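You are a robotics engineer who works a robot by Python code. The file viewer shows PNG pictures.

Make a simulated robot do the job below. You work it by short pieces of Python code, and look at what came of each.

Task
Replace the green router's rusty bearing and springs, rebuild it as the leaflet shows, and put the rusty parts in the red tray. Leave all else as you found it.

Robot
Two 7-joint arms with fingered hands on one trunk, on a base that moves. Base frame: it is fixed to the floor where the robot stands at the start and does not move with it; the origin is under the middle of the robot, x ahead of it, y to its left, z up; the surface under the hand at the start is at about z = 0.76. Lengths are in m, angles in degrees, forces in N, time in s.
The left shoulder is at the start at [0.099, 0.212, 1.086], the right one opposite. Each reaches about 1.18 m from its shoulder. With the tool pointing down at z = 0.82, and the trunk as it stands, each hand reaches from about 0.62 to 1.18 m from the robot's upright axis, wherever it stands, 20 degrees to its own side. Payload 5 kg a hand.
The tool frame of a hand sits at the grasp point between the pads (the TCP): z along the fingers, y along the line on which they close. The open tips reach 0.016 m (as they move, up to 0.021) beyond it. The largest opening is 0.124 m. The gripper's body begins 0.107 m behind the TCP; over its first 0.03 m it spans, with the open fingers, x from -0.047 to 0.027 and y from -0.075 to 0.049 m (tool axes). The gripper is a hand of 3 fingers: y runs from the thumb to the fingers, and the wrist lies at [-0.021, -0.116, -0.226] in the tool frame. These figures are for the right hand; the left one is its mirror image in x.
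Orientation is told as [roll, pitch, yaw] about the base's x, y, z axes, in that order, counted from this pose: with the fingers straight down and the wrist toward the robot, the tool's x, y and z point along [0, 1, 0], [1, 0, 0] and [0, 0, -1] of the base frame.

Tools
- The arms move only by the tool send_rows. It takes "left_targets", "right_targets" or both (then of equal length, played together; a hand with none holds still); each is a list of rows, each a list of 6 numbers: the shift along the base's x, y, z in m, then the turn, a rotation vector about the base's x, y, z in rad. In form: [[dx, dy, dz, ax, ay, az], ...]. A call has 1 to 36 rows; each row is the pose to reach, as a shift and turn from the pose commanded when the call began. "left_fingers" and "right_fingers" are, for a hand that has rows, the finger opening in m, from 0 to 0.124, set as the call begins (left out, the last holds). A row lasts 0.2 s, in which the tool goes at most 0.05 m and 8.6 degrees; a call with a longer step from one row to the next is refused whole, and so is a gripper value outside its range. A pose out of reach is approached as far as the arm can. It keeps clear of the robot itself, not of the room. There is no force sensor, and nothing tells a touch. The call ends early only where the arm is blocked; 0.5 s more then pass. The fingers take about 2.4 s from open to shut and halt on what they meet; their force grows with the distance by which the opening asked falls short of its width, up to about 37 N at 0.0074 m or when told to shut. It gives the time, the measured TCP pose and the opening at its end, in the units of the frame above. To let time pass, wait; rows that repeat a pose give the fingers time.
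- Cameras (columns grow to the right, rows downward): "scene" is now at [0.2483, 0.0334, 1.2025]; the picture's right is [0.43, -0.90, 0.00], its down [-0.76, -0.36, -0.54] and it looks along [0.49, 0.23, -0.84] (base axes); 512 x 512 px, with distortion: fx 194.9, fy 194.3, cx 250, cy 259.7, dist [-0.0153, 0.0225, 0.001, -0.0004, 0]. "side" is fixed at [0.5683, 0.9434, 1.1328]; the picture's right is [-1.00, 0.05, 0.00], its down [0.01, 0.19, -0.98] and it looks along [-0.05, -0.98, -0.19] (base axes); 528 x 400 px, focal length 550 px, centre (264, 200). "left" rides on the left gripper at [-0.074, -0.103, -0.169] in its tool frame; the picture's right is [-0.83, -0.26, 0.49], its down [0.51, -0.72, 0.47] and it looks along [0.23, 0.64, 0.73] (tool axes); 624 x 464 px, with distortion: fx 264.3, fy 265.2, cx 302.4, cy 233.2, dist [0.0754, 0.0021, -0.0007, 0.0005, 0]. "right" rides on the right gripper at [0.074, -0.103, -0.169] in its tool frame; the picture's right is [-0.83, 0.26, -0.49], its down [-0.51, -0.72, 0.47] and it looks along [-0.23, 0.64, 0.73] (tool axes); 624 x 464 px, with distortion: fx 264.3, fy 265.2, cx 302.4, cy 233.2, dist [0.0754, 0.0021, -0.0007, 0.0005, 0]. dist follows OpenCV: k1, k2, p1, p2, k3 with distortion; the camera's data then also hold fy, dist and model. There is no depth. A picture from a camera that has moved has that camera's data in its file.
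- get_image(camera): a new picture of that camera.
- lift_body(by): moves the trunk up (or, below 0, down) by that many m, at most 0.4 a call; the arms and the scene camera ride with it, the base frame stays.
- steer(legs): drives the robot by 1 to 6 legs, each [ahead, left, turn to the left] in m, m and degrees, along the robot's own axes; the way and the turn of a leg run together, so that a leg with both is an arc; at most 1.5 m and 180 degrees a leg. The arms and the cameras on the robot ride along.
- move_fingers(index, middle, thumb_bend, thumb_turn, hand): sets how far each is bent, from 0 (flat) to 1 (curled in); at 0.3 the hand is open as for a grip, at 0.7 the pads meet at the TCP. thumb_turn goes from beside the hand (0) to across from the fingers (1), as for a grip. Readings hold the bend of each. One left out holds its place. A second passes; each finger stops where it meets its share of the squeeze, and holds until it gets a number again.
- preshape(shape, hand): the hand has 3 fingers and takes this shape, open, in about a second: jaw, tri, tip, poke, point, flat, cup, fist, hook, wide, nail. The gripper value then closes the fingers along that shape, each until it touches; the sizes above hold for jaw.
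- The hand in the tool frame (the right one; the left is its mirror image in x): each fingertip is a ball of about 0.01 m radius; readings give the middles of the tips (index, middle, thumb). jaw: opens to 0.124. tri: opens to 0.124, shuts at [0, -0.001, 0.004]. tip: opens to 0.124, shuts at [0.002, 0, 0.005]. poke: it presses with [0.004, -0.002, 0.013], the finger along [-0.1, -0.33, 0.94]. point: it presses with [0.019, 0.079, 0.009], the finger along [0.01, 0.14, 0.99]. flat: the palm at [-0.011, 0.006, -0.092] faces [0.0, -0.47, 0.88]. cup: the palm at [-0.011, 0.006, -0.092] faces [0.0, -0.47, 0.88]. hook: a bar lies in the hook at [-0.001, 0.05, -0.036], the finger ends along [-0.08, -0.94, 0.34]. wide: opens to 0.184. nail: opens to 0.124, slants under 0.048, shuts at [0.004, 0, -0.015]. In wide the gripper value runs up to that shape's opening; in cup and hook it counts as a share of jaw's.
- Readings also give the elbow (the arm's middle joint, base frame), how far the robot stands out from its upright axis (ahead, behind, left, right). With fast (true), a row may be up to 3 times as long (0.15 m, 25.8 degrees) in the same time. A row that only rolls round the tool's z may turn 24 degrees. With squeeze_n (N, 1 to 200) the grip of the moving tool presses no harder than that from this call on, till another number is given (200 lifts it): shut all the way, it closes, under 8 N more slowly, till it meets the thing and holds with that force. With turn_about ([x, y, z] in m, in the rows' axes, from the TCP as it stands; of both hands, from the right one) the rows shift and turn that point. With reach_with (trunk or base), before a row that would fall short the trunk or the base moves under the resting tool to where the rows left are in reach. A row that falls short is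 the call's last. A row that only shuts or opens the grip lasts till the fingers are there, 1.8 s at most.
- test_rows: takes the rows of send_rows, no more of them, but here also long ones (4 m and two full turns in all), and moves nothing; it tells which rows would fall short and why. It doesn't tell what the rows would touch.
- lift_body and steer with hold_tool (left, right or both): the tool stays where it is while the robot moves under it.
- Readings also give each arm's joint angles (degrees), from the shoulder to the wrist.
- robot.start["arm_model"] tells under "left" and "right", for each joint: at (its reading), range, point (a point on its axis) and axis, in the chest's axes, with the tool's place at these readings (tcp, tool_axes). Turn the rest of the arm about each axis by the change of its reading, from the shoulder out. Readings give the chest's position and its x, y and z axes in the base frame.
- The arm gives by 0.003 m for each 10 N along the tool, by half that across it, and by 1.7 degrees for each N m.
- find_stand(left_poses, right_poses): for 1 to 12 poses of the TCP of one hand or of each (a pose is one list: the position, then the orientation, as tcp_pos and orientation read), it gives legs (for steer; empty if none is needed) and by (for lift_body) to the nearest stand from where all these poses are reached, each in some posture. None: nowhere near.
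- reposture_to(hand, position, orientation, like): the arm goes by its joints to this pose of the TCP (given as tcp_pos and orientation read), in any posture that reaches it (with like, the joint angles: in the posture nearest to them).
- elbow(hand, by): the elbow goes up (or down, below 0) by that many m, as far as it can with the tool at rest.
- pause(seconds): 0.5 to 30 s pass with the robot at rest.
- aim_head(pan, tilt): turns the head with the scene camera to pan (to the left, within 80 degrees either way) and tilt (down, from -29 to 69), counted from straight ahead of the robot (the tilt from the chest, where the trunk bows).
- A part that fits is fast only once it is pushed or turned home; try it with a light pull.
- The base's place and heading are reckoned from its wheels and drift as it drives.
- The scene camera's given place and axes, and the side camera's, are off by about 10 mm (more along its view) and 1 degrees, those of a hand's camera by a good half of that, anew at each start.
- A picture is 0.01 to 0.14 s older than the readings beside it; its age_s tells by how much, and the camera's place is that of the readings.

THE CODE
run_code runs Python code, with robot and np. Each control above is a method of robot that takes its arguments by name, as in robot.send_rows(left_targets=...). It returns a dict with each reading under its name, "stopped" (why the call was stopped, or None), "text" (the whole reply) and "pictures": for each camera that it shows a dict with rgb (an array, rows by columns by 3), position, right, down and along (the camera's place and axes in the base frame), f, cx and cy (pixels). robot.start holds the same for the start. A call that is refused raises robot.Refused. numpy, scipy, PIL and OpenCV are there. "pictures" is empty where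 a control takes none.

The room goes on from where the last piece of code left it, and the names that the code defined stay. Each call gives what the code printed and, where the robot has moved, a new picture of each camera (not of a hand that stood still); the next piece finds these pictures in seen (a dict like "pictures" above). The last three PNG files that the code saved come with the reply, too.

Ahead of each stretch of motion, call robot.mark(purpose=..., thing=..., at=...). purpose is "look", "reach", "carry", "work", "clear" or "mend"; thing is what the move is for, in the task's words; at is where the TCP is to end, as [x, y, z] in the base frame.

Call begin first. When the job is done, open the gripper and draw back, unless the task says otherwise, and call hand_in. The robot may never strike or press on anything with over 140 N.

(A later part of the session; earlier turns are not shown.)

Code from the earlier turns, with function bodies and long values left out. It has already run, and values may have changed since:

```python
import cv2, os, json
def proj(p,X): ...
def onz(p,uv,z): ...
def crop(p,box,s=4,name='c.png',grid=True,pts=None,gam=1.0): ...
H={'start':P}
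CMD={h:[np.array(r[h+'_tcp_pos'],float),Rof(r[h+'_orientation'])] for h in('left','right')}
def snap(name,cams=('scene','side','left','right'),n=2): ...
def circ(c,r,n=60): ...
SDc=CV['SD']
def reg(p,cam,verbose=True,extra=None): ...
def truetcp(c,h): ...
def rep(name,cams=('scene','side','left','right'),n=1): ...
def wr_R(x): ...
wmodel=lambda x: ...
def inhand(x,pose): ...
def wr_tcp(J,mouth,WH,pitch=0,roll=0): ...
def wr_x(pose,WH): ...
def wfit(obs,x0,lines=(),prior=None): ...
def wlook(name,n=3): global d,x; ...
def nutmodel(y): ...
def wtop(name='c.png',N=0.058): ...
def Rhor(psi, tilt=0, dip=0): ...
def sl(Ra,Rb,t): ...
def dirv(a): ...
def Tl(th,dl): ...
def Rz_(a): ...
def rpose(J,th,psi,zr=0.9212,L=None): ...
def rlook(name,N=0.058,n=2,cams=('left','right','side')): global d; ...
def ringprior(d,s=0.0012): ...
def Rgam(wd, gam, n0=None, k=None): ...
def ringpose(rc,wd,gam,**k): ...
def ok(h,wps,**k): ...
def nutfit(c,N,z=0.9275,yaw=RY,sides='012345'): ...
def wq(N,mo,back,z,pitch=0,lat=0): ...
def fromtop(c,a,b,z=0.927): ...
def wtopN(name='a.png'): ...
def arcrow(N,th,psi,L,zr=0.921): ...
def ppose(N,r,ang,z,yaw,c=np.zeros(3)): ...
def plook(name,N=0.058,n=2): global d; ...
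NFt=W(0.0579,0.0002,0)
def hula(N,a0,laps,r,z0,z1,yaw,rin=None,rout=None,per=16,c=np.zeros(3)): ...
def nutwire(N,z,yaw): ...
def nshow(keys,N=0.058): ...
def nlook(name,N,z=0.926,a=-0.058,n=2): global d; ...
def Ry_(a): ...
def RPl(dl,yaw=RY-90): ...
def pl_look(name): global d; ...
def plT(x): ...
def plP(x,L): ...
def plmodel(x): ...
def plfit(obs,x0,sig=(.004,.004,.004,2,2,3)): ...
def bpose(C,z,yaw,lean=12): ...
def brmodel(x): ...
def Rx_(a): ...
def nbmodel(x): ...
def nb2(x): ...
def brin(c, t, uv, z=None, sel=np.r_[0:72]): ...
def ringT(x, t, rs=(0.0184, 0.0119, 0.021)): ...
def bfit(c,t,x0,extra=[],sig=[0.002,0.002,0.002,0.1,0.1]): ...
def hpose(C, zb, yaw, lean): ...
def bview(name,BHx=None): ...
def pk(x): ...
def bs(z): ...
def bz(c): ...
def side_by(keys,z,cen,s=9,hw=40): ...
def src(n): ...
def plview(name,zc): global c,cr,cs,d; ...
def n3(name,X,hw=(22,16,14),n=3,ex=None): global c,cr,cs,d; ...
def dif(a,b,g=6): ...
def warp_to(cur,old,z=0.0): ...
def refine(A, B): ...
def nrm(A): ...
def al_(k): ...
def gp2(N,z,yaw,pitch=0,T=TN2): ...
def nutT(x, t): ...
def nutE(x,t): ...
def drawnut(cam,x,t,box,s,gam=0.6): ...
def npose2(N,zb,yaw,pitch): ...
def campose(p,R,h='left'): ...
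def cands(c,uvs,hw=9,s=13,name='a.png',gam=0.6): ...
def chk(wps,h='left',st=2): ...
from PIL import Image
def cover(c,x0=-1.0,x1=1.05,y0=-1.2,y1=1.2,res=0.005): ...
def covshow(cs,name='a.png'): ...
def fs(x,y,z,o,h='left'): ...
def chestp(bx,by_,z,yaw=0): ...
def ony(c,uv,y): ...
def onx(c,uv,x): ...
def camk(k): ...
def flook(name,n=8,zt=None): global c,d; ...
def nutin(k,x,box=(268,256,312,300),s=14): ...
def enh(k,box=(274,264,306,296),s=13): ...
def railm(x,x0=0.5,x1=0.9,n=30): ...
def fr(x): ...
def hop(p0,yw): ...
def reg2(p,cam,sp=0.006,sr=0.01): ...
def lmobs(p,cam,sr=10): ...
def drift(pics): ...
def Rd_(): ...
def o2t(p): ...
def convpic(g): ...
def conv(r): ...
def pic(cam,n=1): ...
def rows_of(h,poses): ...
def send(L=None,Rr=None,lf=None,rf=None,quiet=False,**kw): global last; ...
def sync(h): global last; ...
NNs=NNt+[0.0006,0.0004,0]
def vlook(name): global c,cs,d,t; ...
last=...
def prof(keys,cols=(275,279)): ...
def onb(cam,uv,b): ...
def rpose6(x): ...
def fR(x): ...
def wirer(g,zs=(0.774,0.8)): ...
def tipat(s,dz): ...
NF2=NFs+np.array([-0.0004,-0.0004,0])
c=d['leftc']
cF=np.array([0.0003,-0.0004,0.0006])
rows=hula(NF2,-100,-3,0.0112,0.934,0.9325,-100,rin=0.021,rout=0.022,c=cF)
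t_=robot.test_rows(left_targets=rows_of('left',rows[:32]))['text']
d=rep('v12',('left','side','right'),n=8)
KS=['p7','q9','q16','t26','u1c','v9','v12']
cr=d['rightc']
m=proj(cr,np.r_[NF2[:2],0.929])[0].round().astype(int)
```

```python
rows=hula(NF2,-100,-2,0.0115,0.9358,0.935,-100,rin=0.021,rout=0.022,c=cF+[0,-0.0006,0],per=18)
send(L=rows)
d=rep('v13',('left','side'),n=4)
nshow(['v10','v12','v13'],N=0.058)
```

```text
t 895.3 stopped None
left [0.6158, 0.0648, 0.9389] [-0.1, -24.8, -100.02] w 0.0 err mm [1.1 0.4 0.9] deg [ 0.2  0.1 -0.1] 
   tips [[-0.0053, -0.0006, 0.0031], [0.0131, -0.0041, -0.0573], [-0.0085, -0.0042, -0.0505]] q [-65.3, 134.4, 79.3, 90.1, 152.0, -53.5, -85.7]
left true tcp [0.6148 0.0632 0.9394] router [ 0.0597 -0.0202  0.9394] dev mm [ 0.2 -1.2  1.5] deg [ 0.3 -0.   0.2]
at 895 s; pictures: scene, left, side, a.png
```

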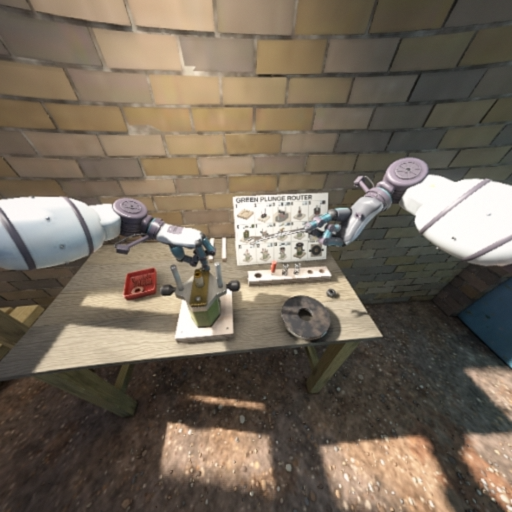

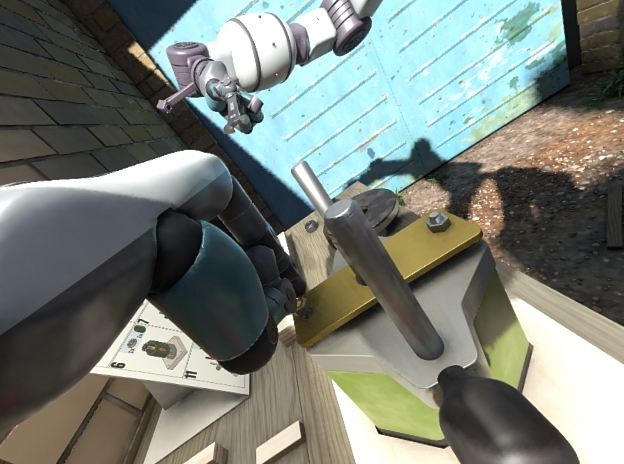

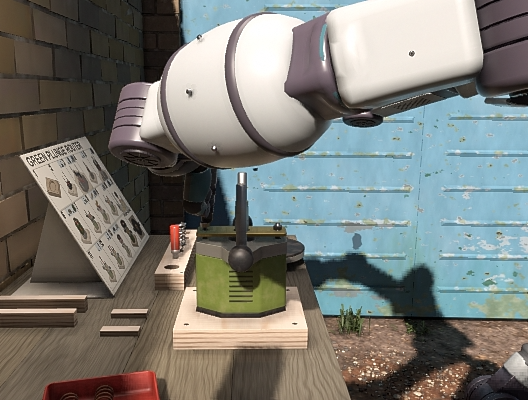

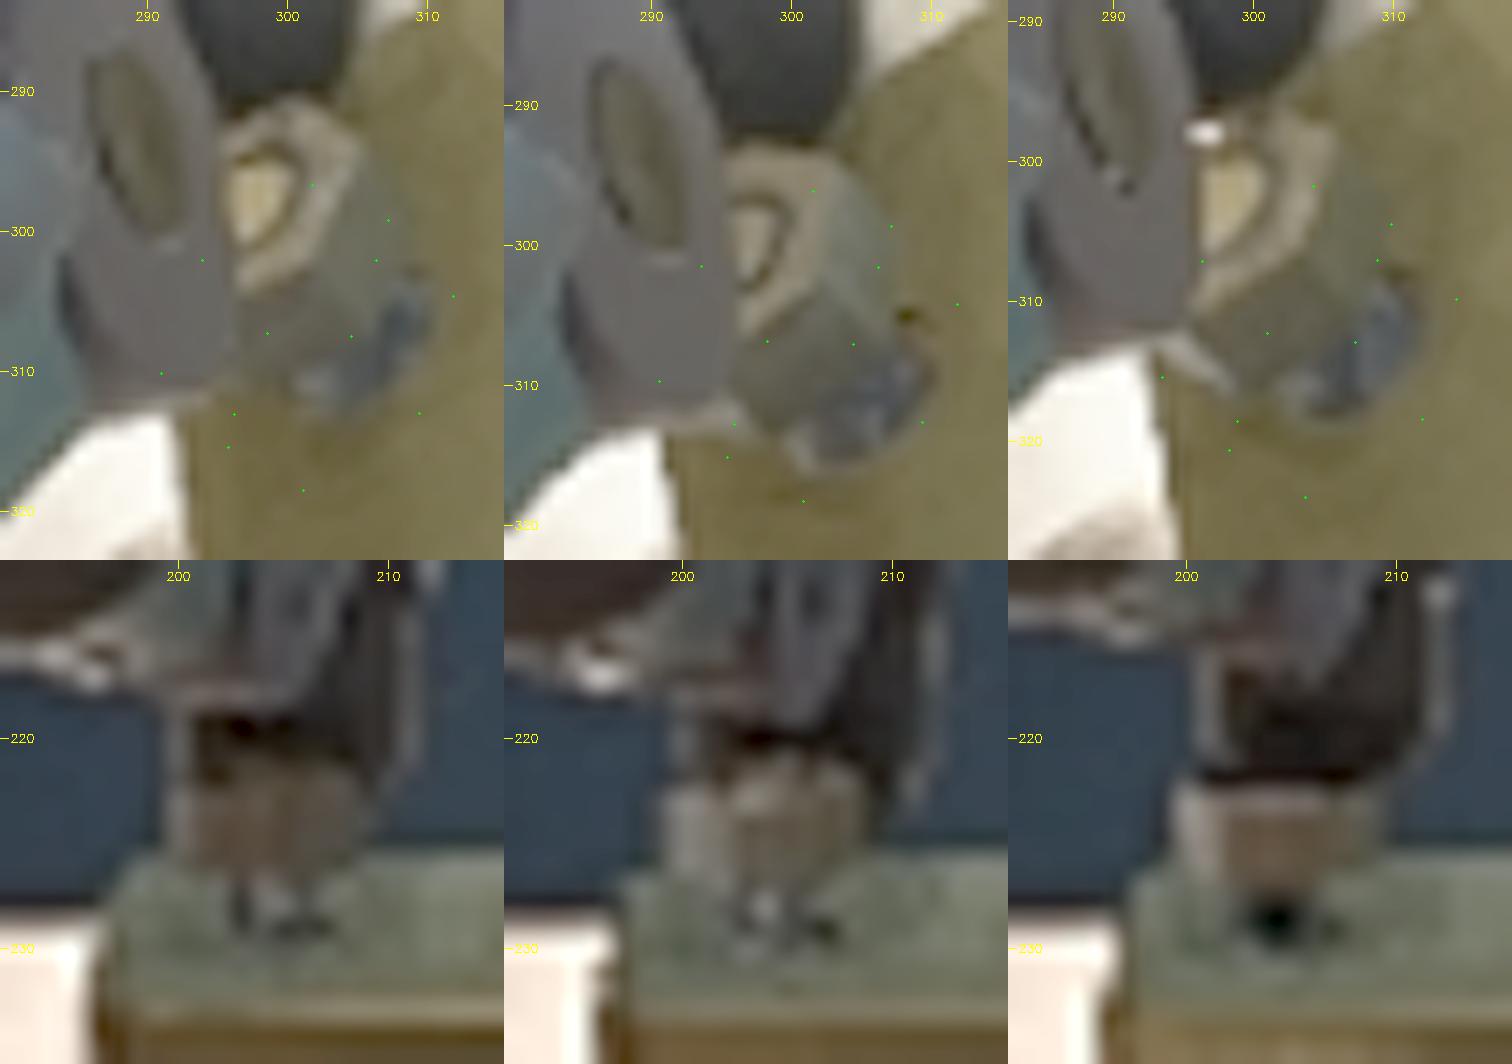

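```python
rows=hula(NF2,-100,-1.25,0.0112,0.933,0.933,-100,rin=0.021,rout=None,c=cF+[0,-0.0006,0],per=16)
for i in range(5):
    send(L=rows[4*i:4*i+4],quiet=True)
    d=snap('w5%d'%i,('left','side'),2);d['leftc']=reg(d['left'],'left',False);pp,R=truetcp(d['leftc'],'left')
    pm=(pp+np.array(last['left_tcp_pos']))/2;t=pm+R@np.array(last['left_fingertips'][0])-NF2
    print('ang',-100-90*(i+1),'tip r %.1f a %.0f z %.4f'%(np.hypot(*t[:2])*1e3,np.degrees(np.arctan2(t[1],t[0])),t[2]),'err',((pm-CMD['left'][0])*1e3).round(1),last['left_fingertips'][0])
Image.fromarray(np.vstack([np.hstack([crop(H['w5%d'%i]['side'],(190,208,222,236),10,None,gam=0.5) for i in range(5)]),np.hstack([crop(H['w5%d'%i]['left'],(270,255,334,325),5,None,gam=0.5) for i in range(5)])])).save('a.png')
```

```text
ang -190 tip r 14.9 a -168 z 0.9346 err [-3.3 -1.8  0.5] [-0.0041, 0.0052, 0.0045]
ang -280 tip r 15.4 a 78 z 0.9317 err [ 1.1  0.6 -0.7] [-0.0049, -0.0014, 0.0033]
ang -370 tip r 12.0 a 3 z 0.9327 err [ 1.1  1.7 -0.1] [-0.0048, 0.001, 0.0039]
ang -460 tip r 15.4 a -96 z 0.9327 err [-0.5 -1.7  0.7] [-0.0032, 0.0037, 0.0061]
ang -550 tip r 15.0 a 168 z 0.9346 err [-3.1 -1.8  1.5] [-0.0055, -0.0006, 0.0029]
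at 903 s; pictures: scene, left, side, a.png
```

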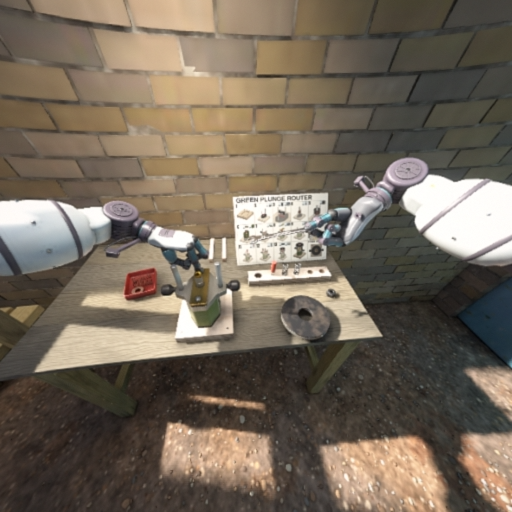

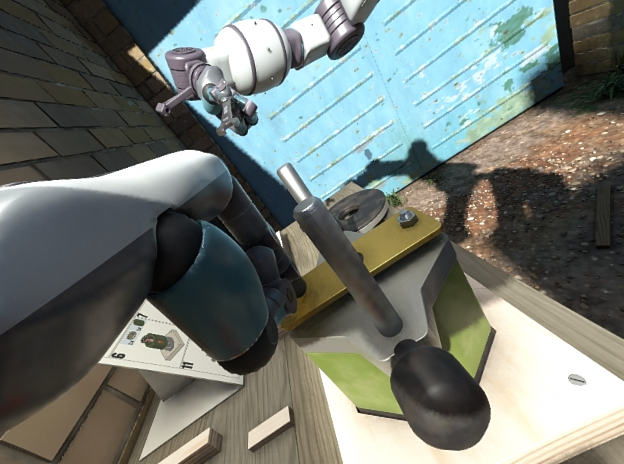

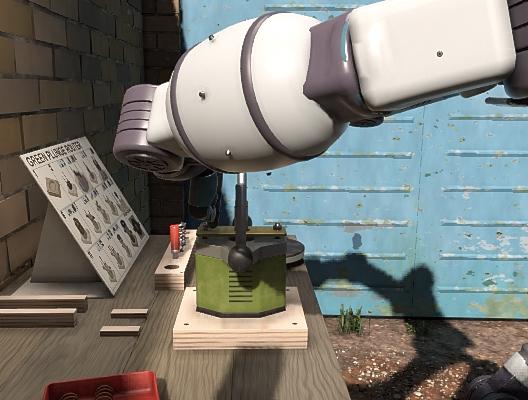

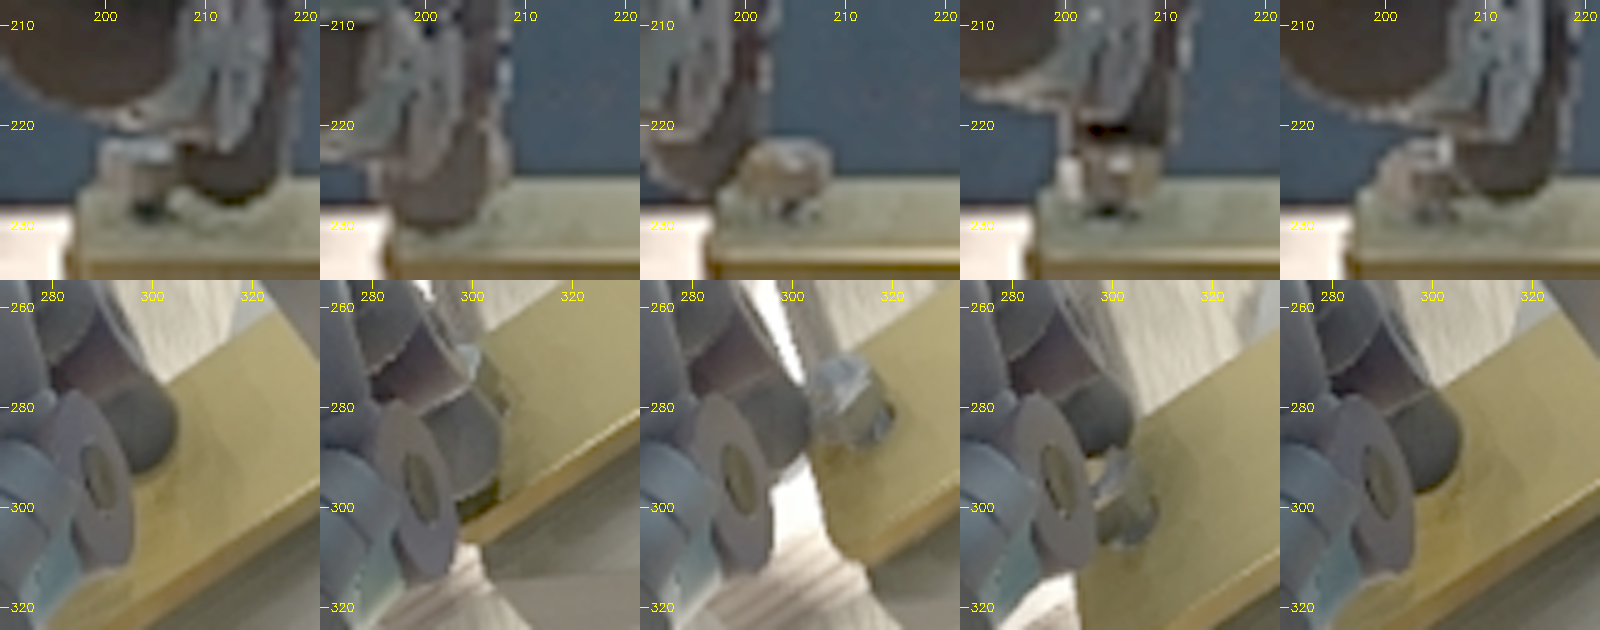

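```python
cF=np.array([-0.0007,-0.0010,0.0006])
rows=hula(NF2,-190,-1.75,0.0112,0.9328,0.932,-100,rin=None,rout=0.022,c=cF,per=16)
send(L=rows)
d=rep('v14',('left','side'),n=4)
nshow(['p1','v13','v14'],N=0.058)
```

```text
t 908.9 stopped None
left [0.6118, 0.0656, 0.9343] [0.0, -24.7, -100.02] w 0.0 err mm [-1.9  1.2 -0.7] deg [ 0.3 -0.1 -0. ] 
   tips [[-0.0042, 0.0012, 0.0034], [0.0131, -0.0041, -0.0573], [-0.0073, -0.0041, -0.0503]] q [-65.7, 134.3, 79.2, 90.2, 151.8, -53.3, -86.0]
left true tcp [0.6123 0.0634 0.9352] router [ 0.0571 -0.0201  0.9352] dev mm [-1.4 -1.   0.2] deg [ 0.2 -0.1  0.2]
at 909 s; pictures: scene, left, side, a.png
```

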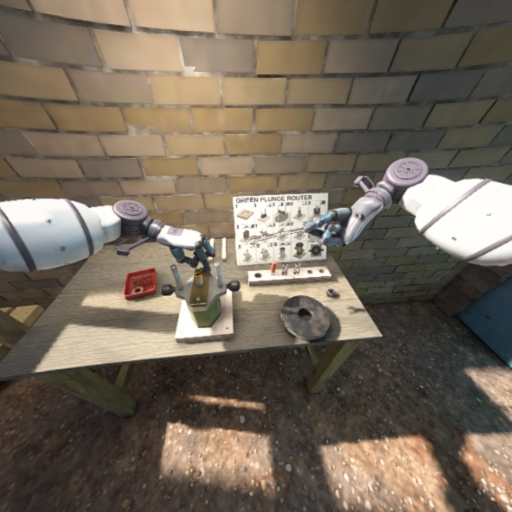

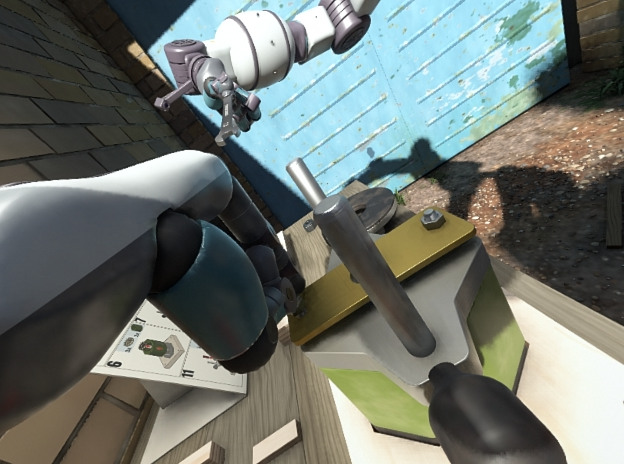

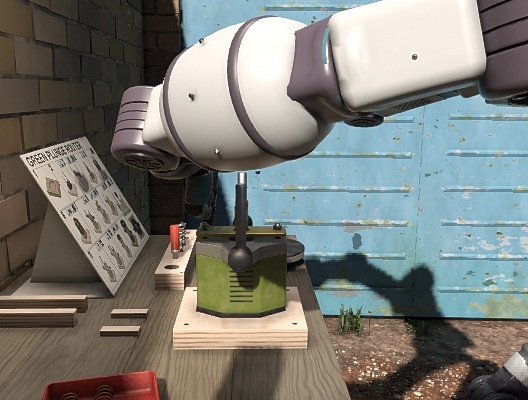

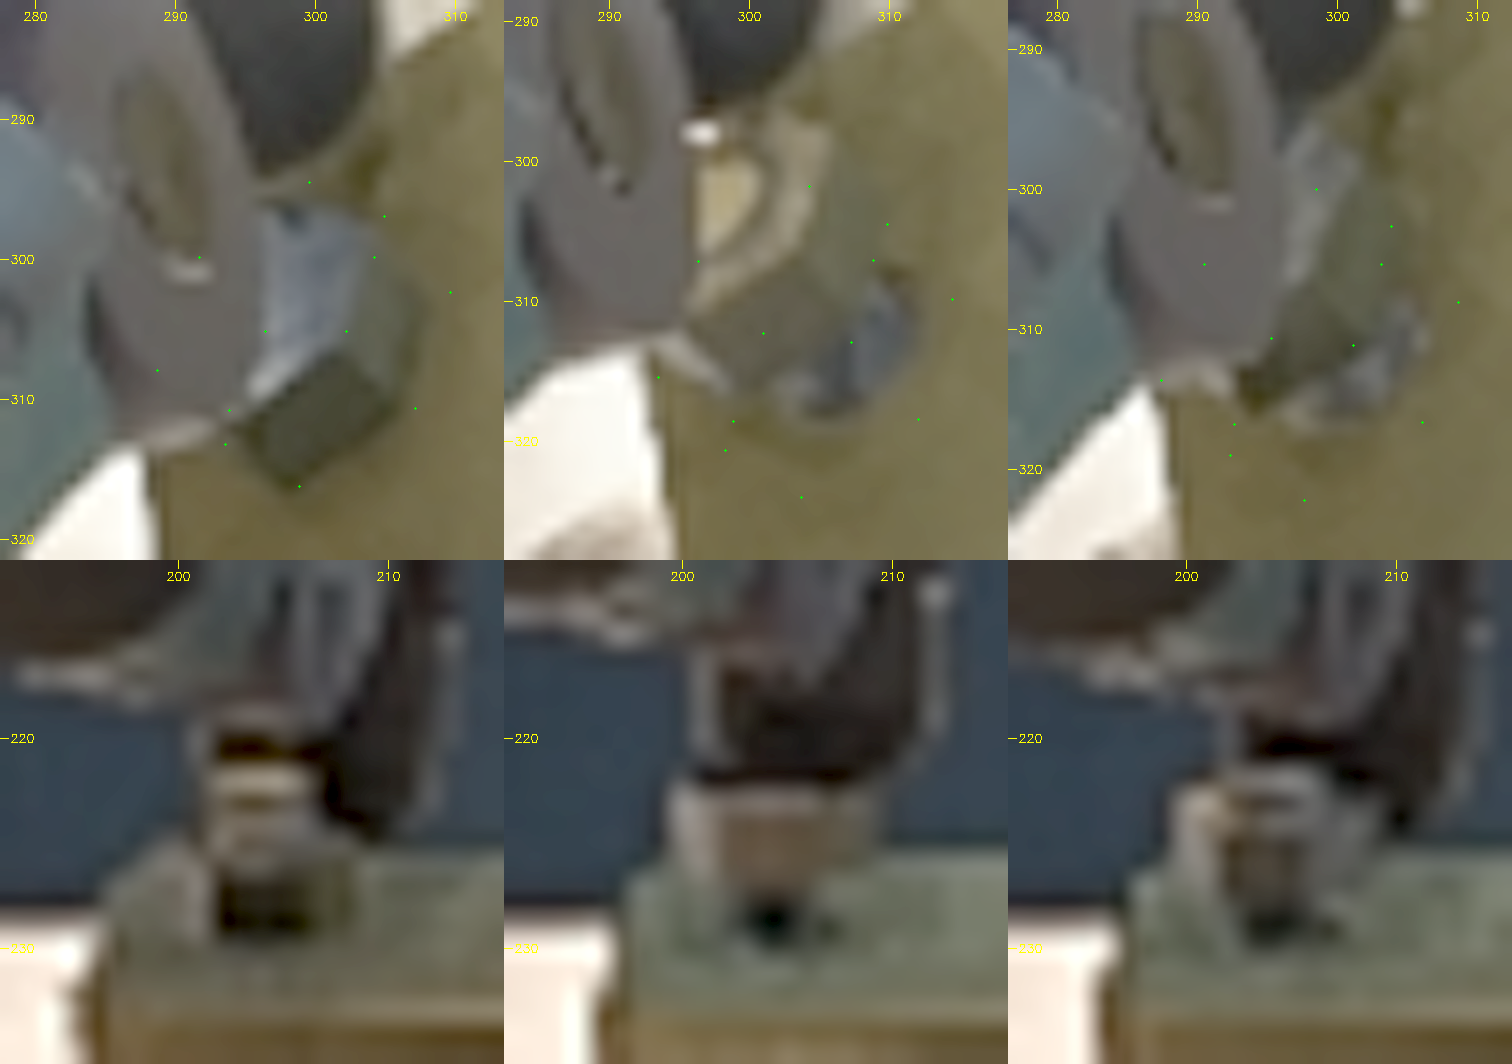

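```python
rows=hula(NF2,-100,-3,0.0104,0.932,0.9313,-100,rin=0.021,rout=0.022,c=cF+[0.0004,0,0],per=18)
send(L=rows)
d=rep('v15',('left','side'),n=4)
nshow(['p1','v14','v15'],N=0.058)
```

```text
t 920.7 stopped None
left [0.6146, 0.0644, 0.9329] [0.0, -24.7, -99.92] w 0.0 err mm [ 0.5 -0.  -1.4] deg [ 0.3 -0.1  0.1] 
   tips [[-0.0038, 0.005, 0.005], [0.0131, -0.0041, -0.0573], [-0.0073, -0.0041, -0.0503]] q [-65.8, 134.5, 79.3, 89.9, 151.8, -53.4, -86.0]
left true tcp [0.6142 0.0631 0.9339] router [ 0.0591 -0.0203  0.9339] dev mm [ 0.1 -1.3 -0.4] deg [ 0.3 -0.1  0.2]
at 921 s; pictures: scene, side, a.png
```

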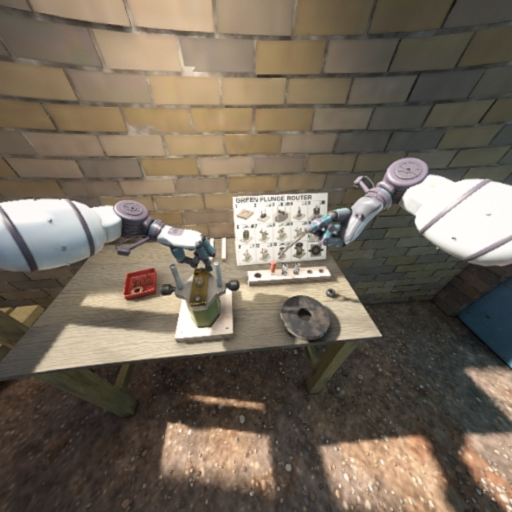

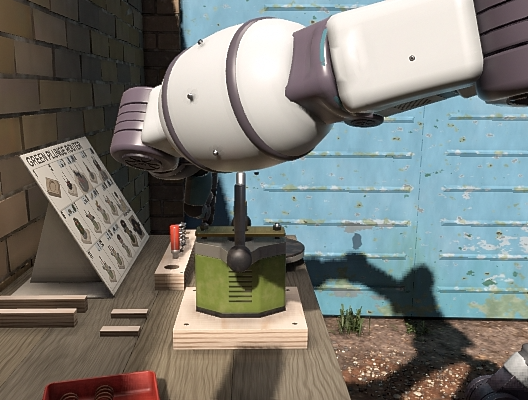

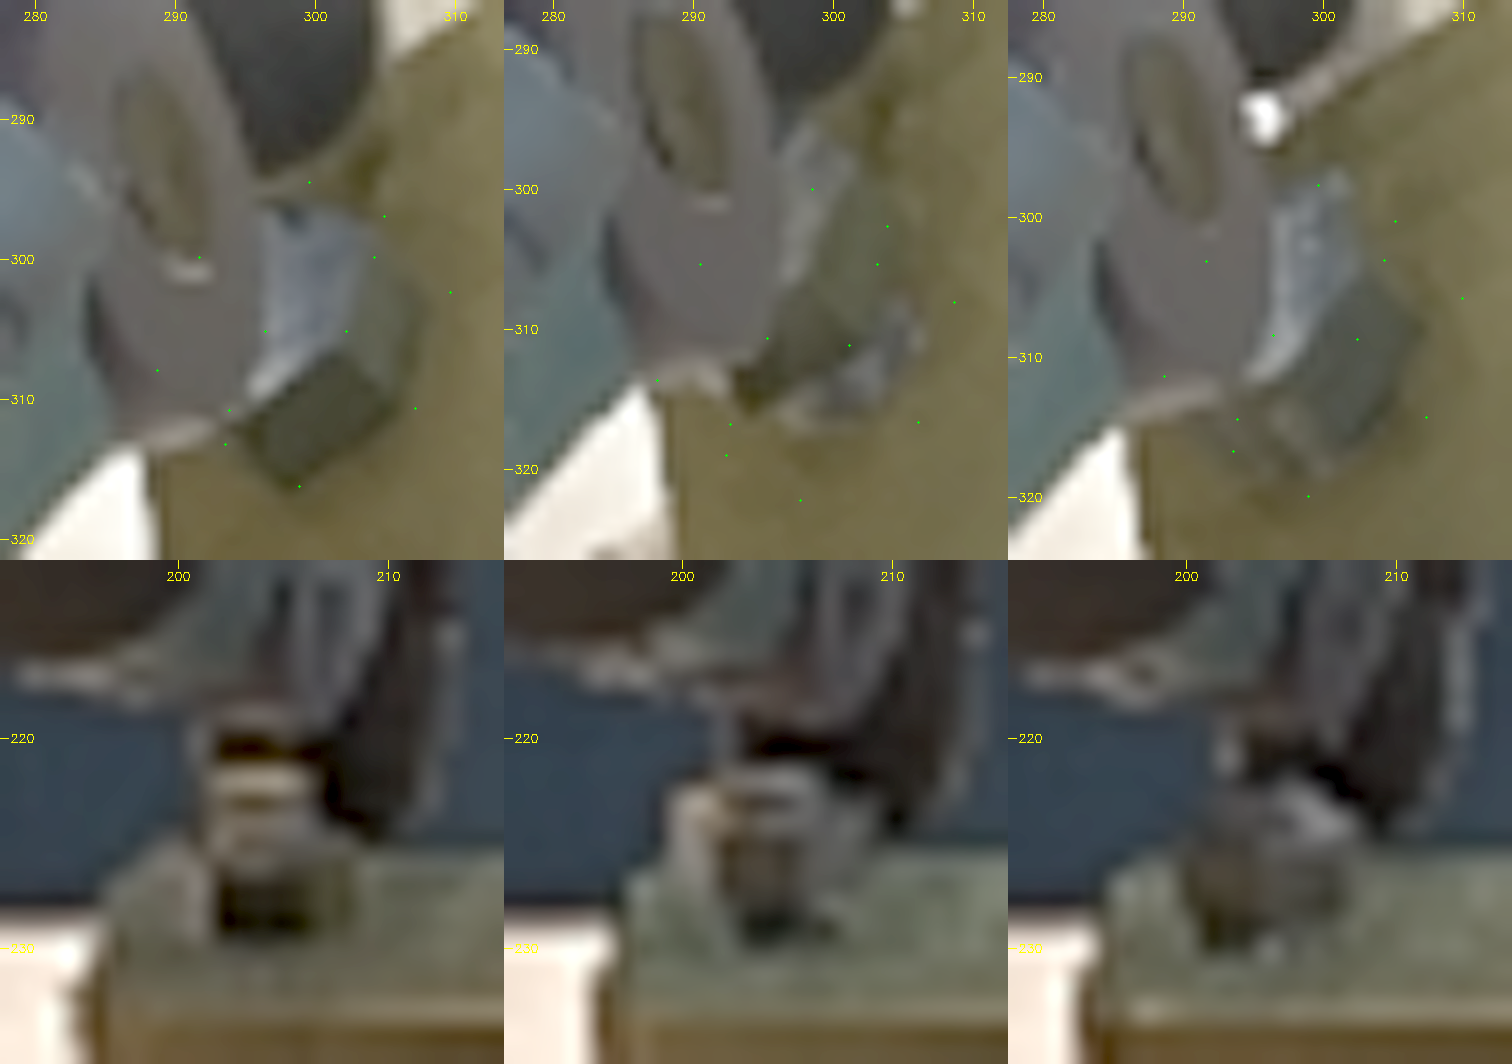

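```python
d=rep('v16',n=4)
print({k:last[k] for k in('right_fingertips','right_bend','right_gripper_width','right_orientation')})
for k in('u1c','u25','v7','v12'): print(k,H[k]['r']['clock'],H[k]['r']['right_fingertips'])
Image.fromarray(np.hstack([crop(H[k]['left'],(180,50,290,190),7,None,gam=0.6) for k in('v14','v16')])).save('a.png')
Image.fromarray(np.hstack([crop(H[k]['right'],(210,220,340,340),6,None,gam=0.7) for k in('u25','v16')])).save('b.png')
crop(d['scene'],(240,190,370,290),10,'c.png',gam=0.9)
```

```text
left true tcp [0.6142 0.0631 0.9339] router [ 0.0591 -0.0203  0.9339] dev mm [ 0.1 -1.3 -0.4] deg [ 0.3 -0.1  0.2]
right true tcp [ 0.5586 -0.2263  1.0944] router [ 0.0113 -0.3111  1.0944] dev mm [-0.4 -0.6  0.4] deg [ 0.1 -0.1 -0.2]
{'right_fingertips': [[0.0048, -0.003, 0.0018], [-0.0119, -0.0025, -0.0715], [-0.0069, -0.0028, 0.0001]], 'right_bend': [0.72, 1.0, 0.7, 1.0], 'right_gripper_width': 0.0, 'right_orientation': [-104.2, 72.4, 171.98]}
u1c 752.1 [[0.005, 0.003, 0.0044], [-0.0124, -0.0021, -0.0716], [0.0003, -0.0059, 0.0025]]
u25 822.7 [[0.005, 0.003, 0.0044], [-0.0124, -0.0021, -0.0716], [0.0013, -0.0062, 0.002]]
v7 868.0 [[0.0035, 0.0022, 0.0042], [-0.0112, -0.0024, -0.0711], [-0.0006, -0.0069, 0.0022]]
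v12 887.2 [[0.006, 0.0023, 0.0053], [-0.0112, -0.0024, -0.0711], [-0.0002, -0.0086, 0.0022]]
at 921 s; pictures: a.png, b.png, c.png
```

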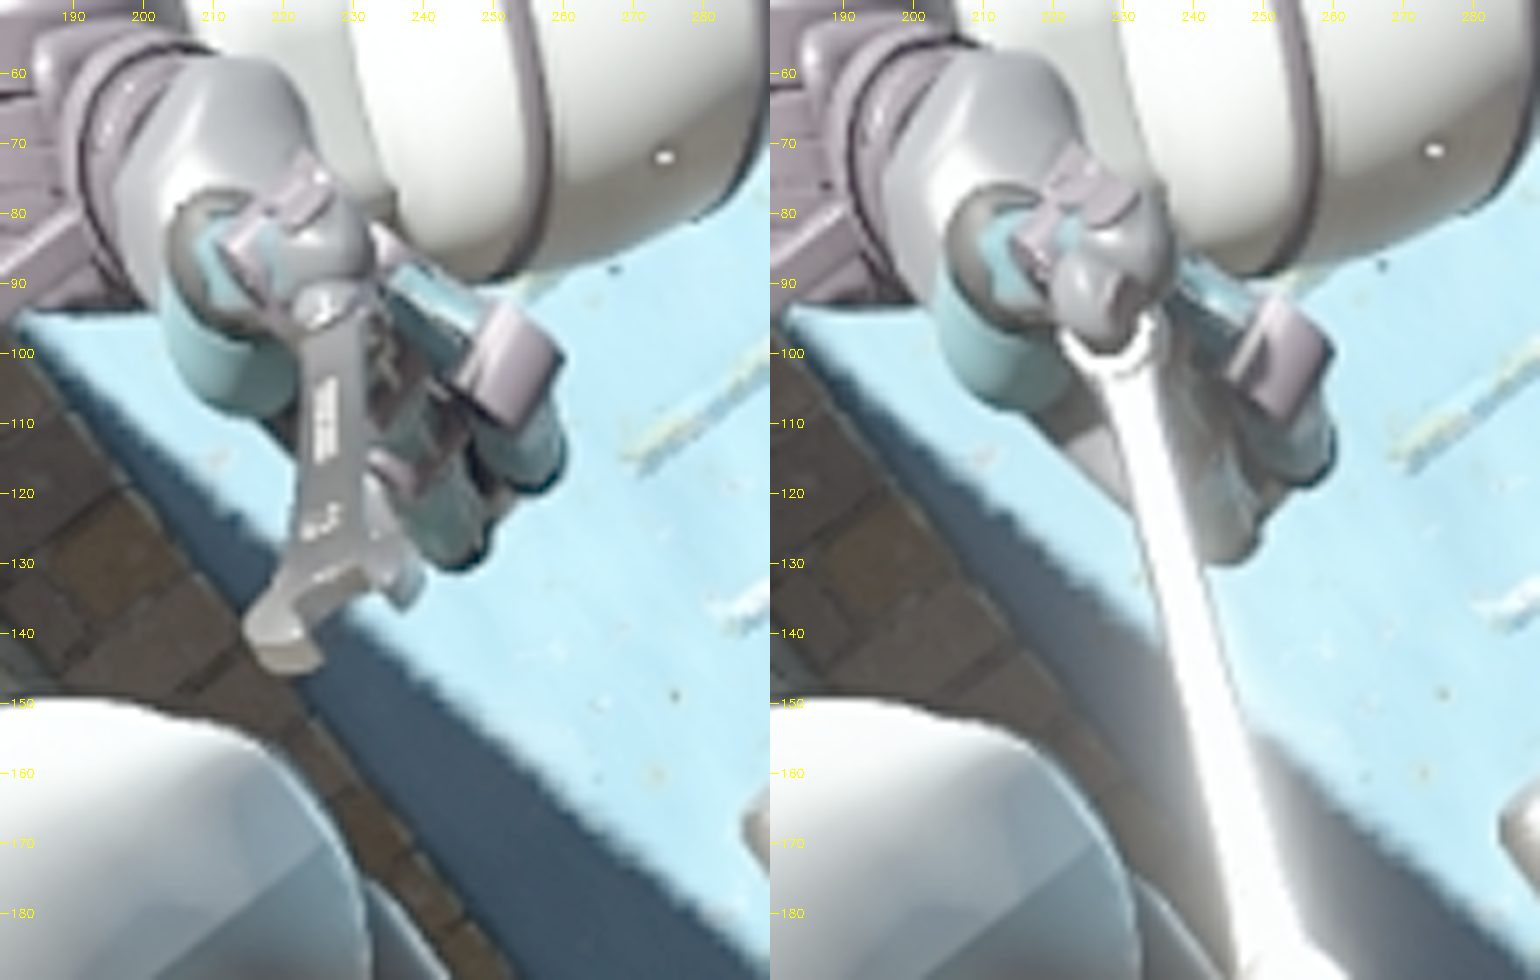

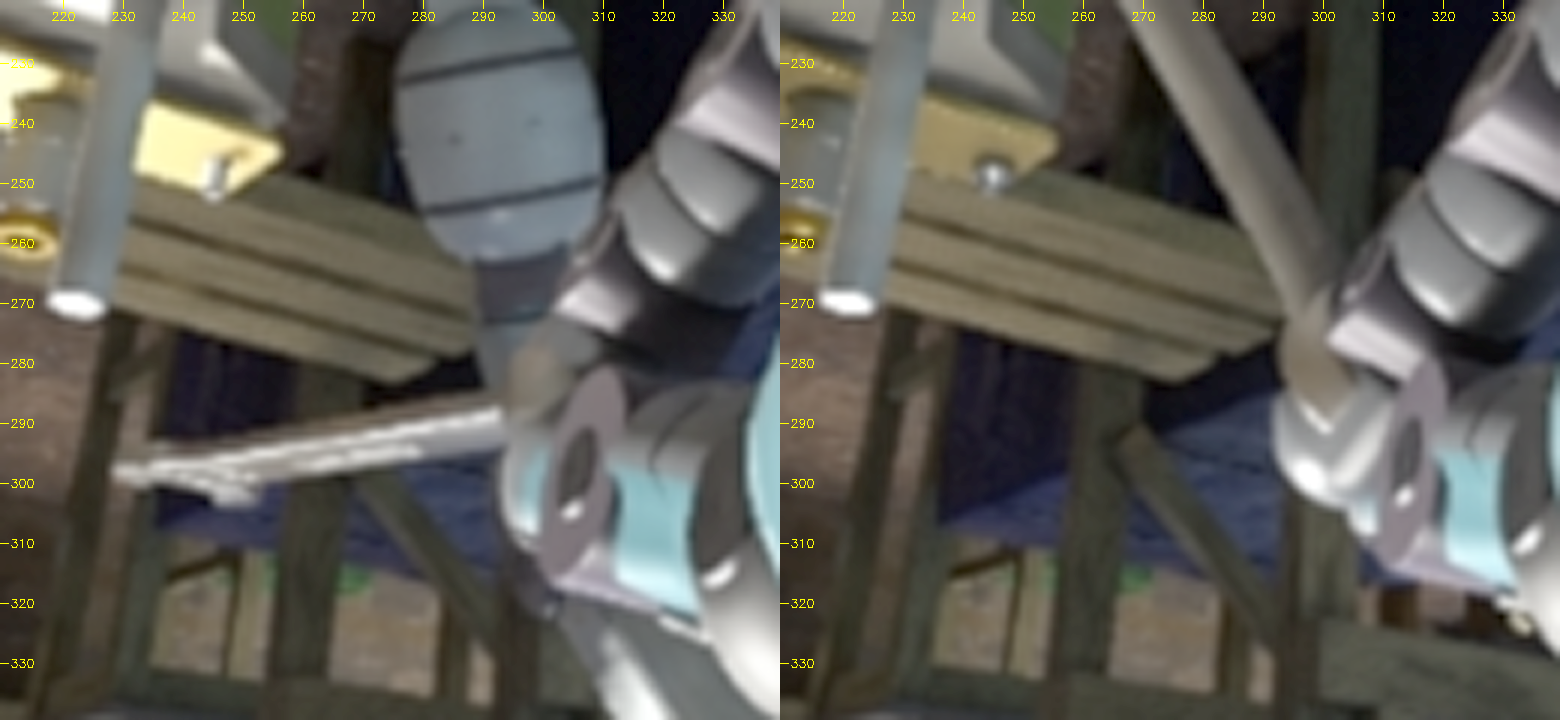

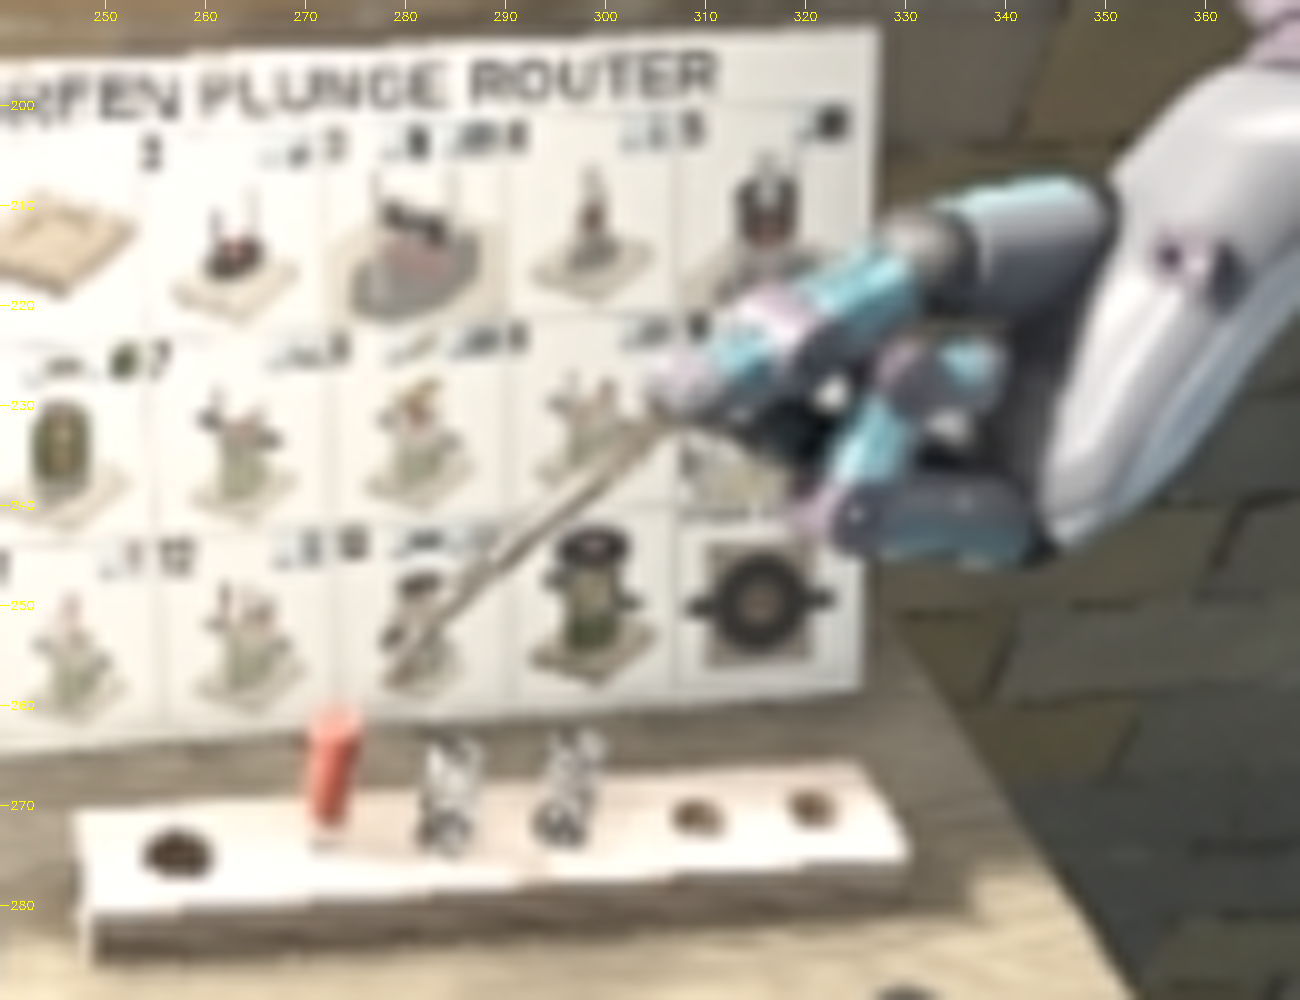

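```python
import inspect as _i
d=snap('s921',n=1)
print(robot.get_image(camera='side').get('clock'))
Image.fromarray(cv2.resize(d['right']['rgb'],None,fx=2,fy=2,interpolation=cv2.INTER_CUBIC)).save('a.png')
Image.fromarray(cv2.resize(d['scene']['rgb'],None,fx=2.5,fy=2.5,interpolation=cv2.INTER_CUBIC)).save('b.png')
Image.fromarray(np.hstack([cv2.resize(d['side']['rgb'],(845,640),interpolation=cv2.INTER_CUBIC),cv2.resize(d['left']['rgb'],(860,640),interpolation=cv2.INTER_CUBIC)])).save('c.png')
```

```text
None
at 921 s; pictures: a.png, b.png, c.png
```

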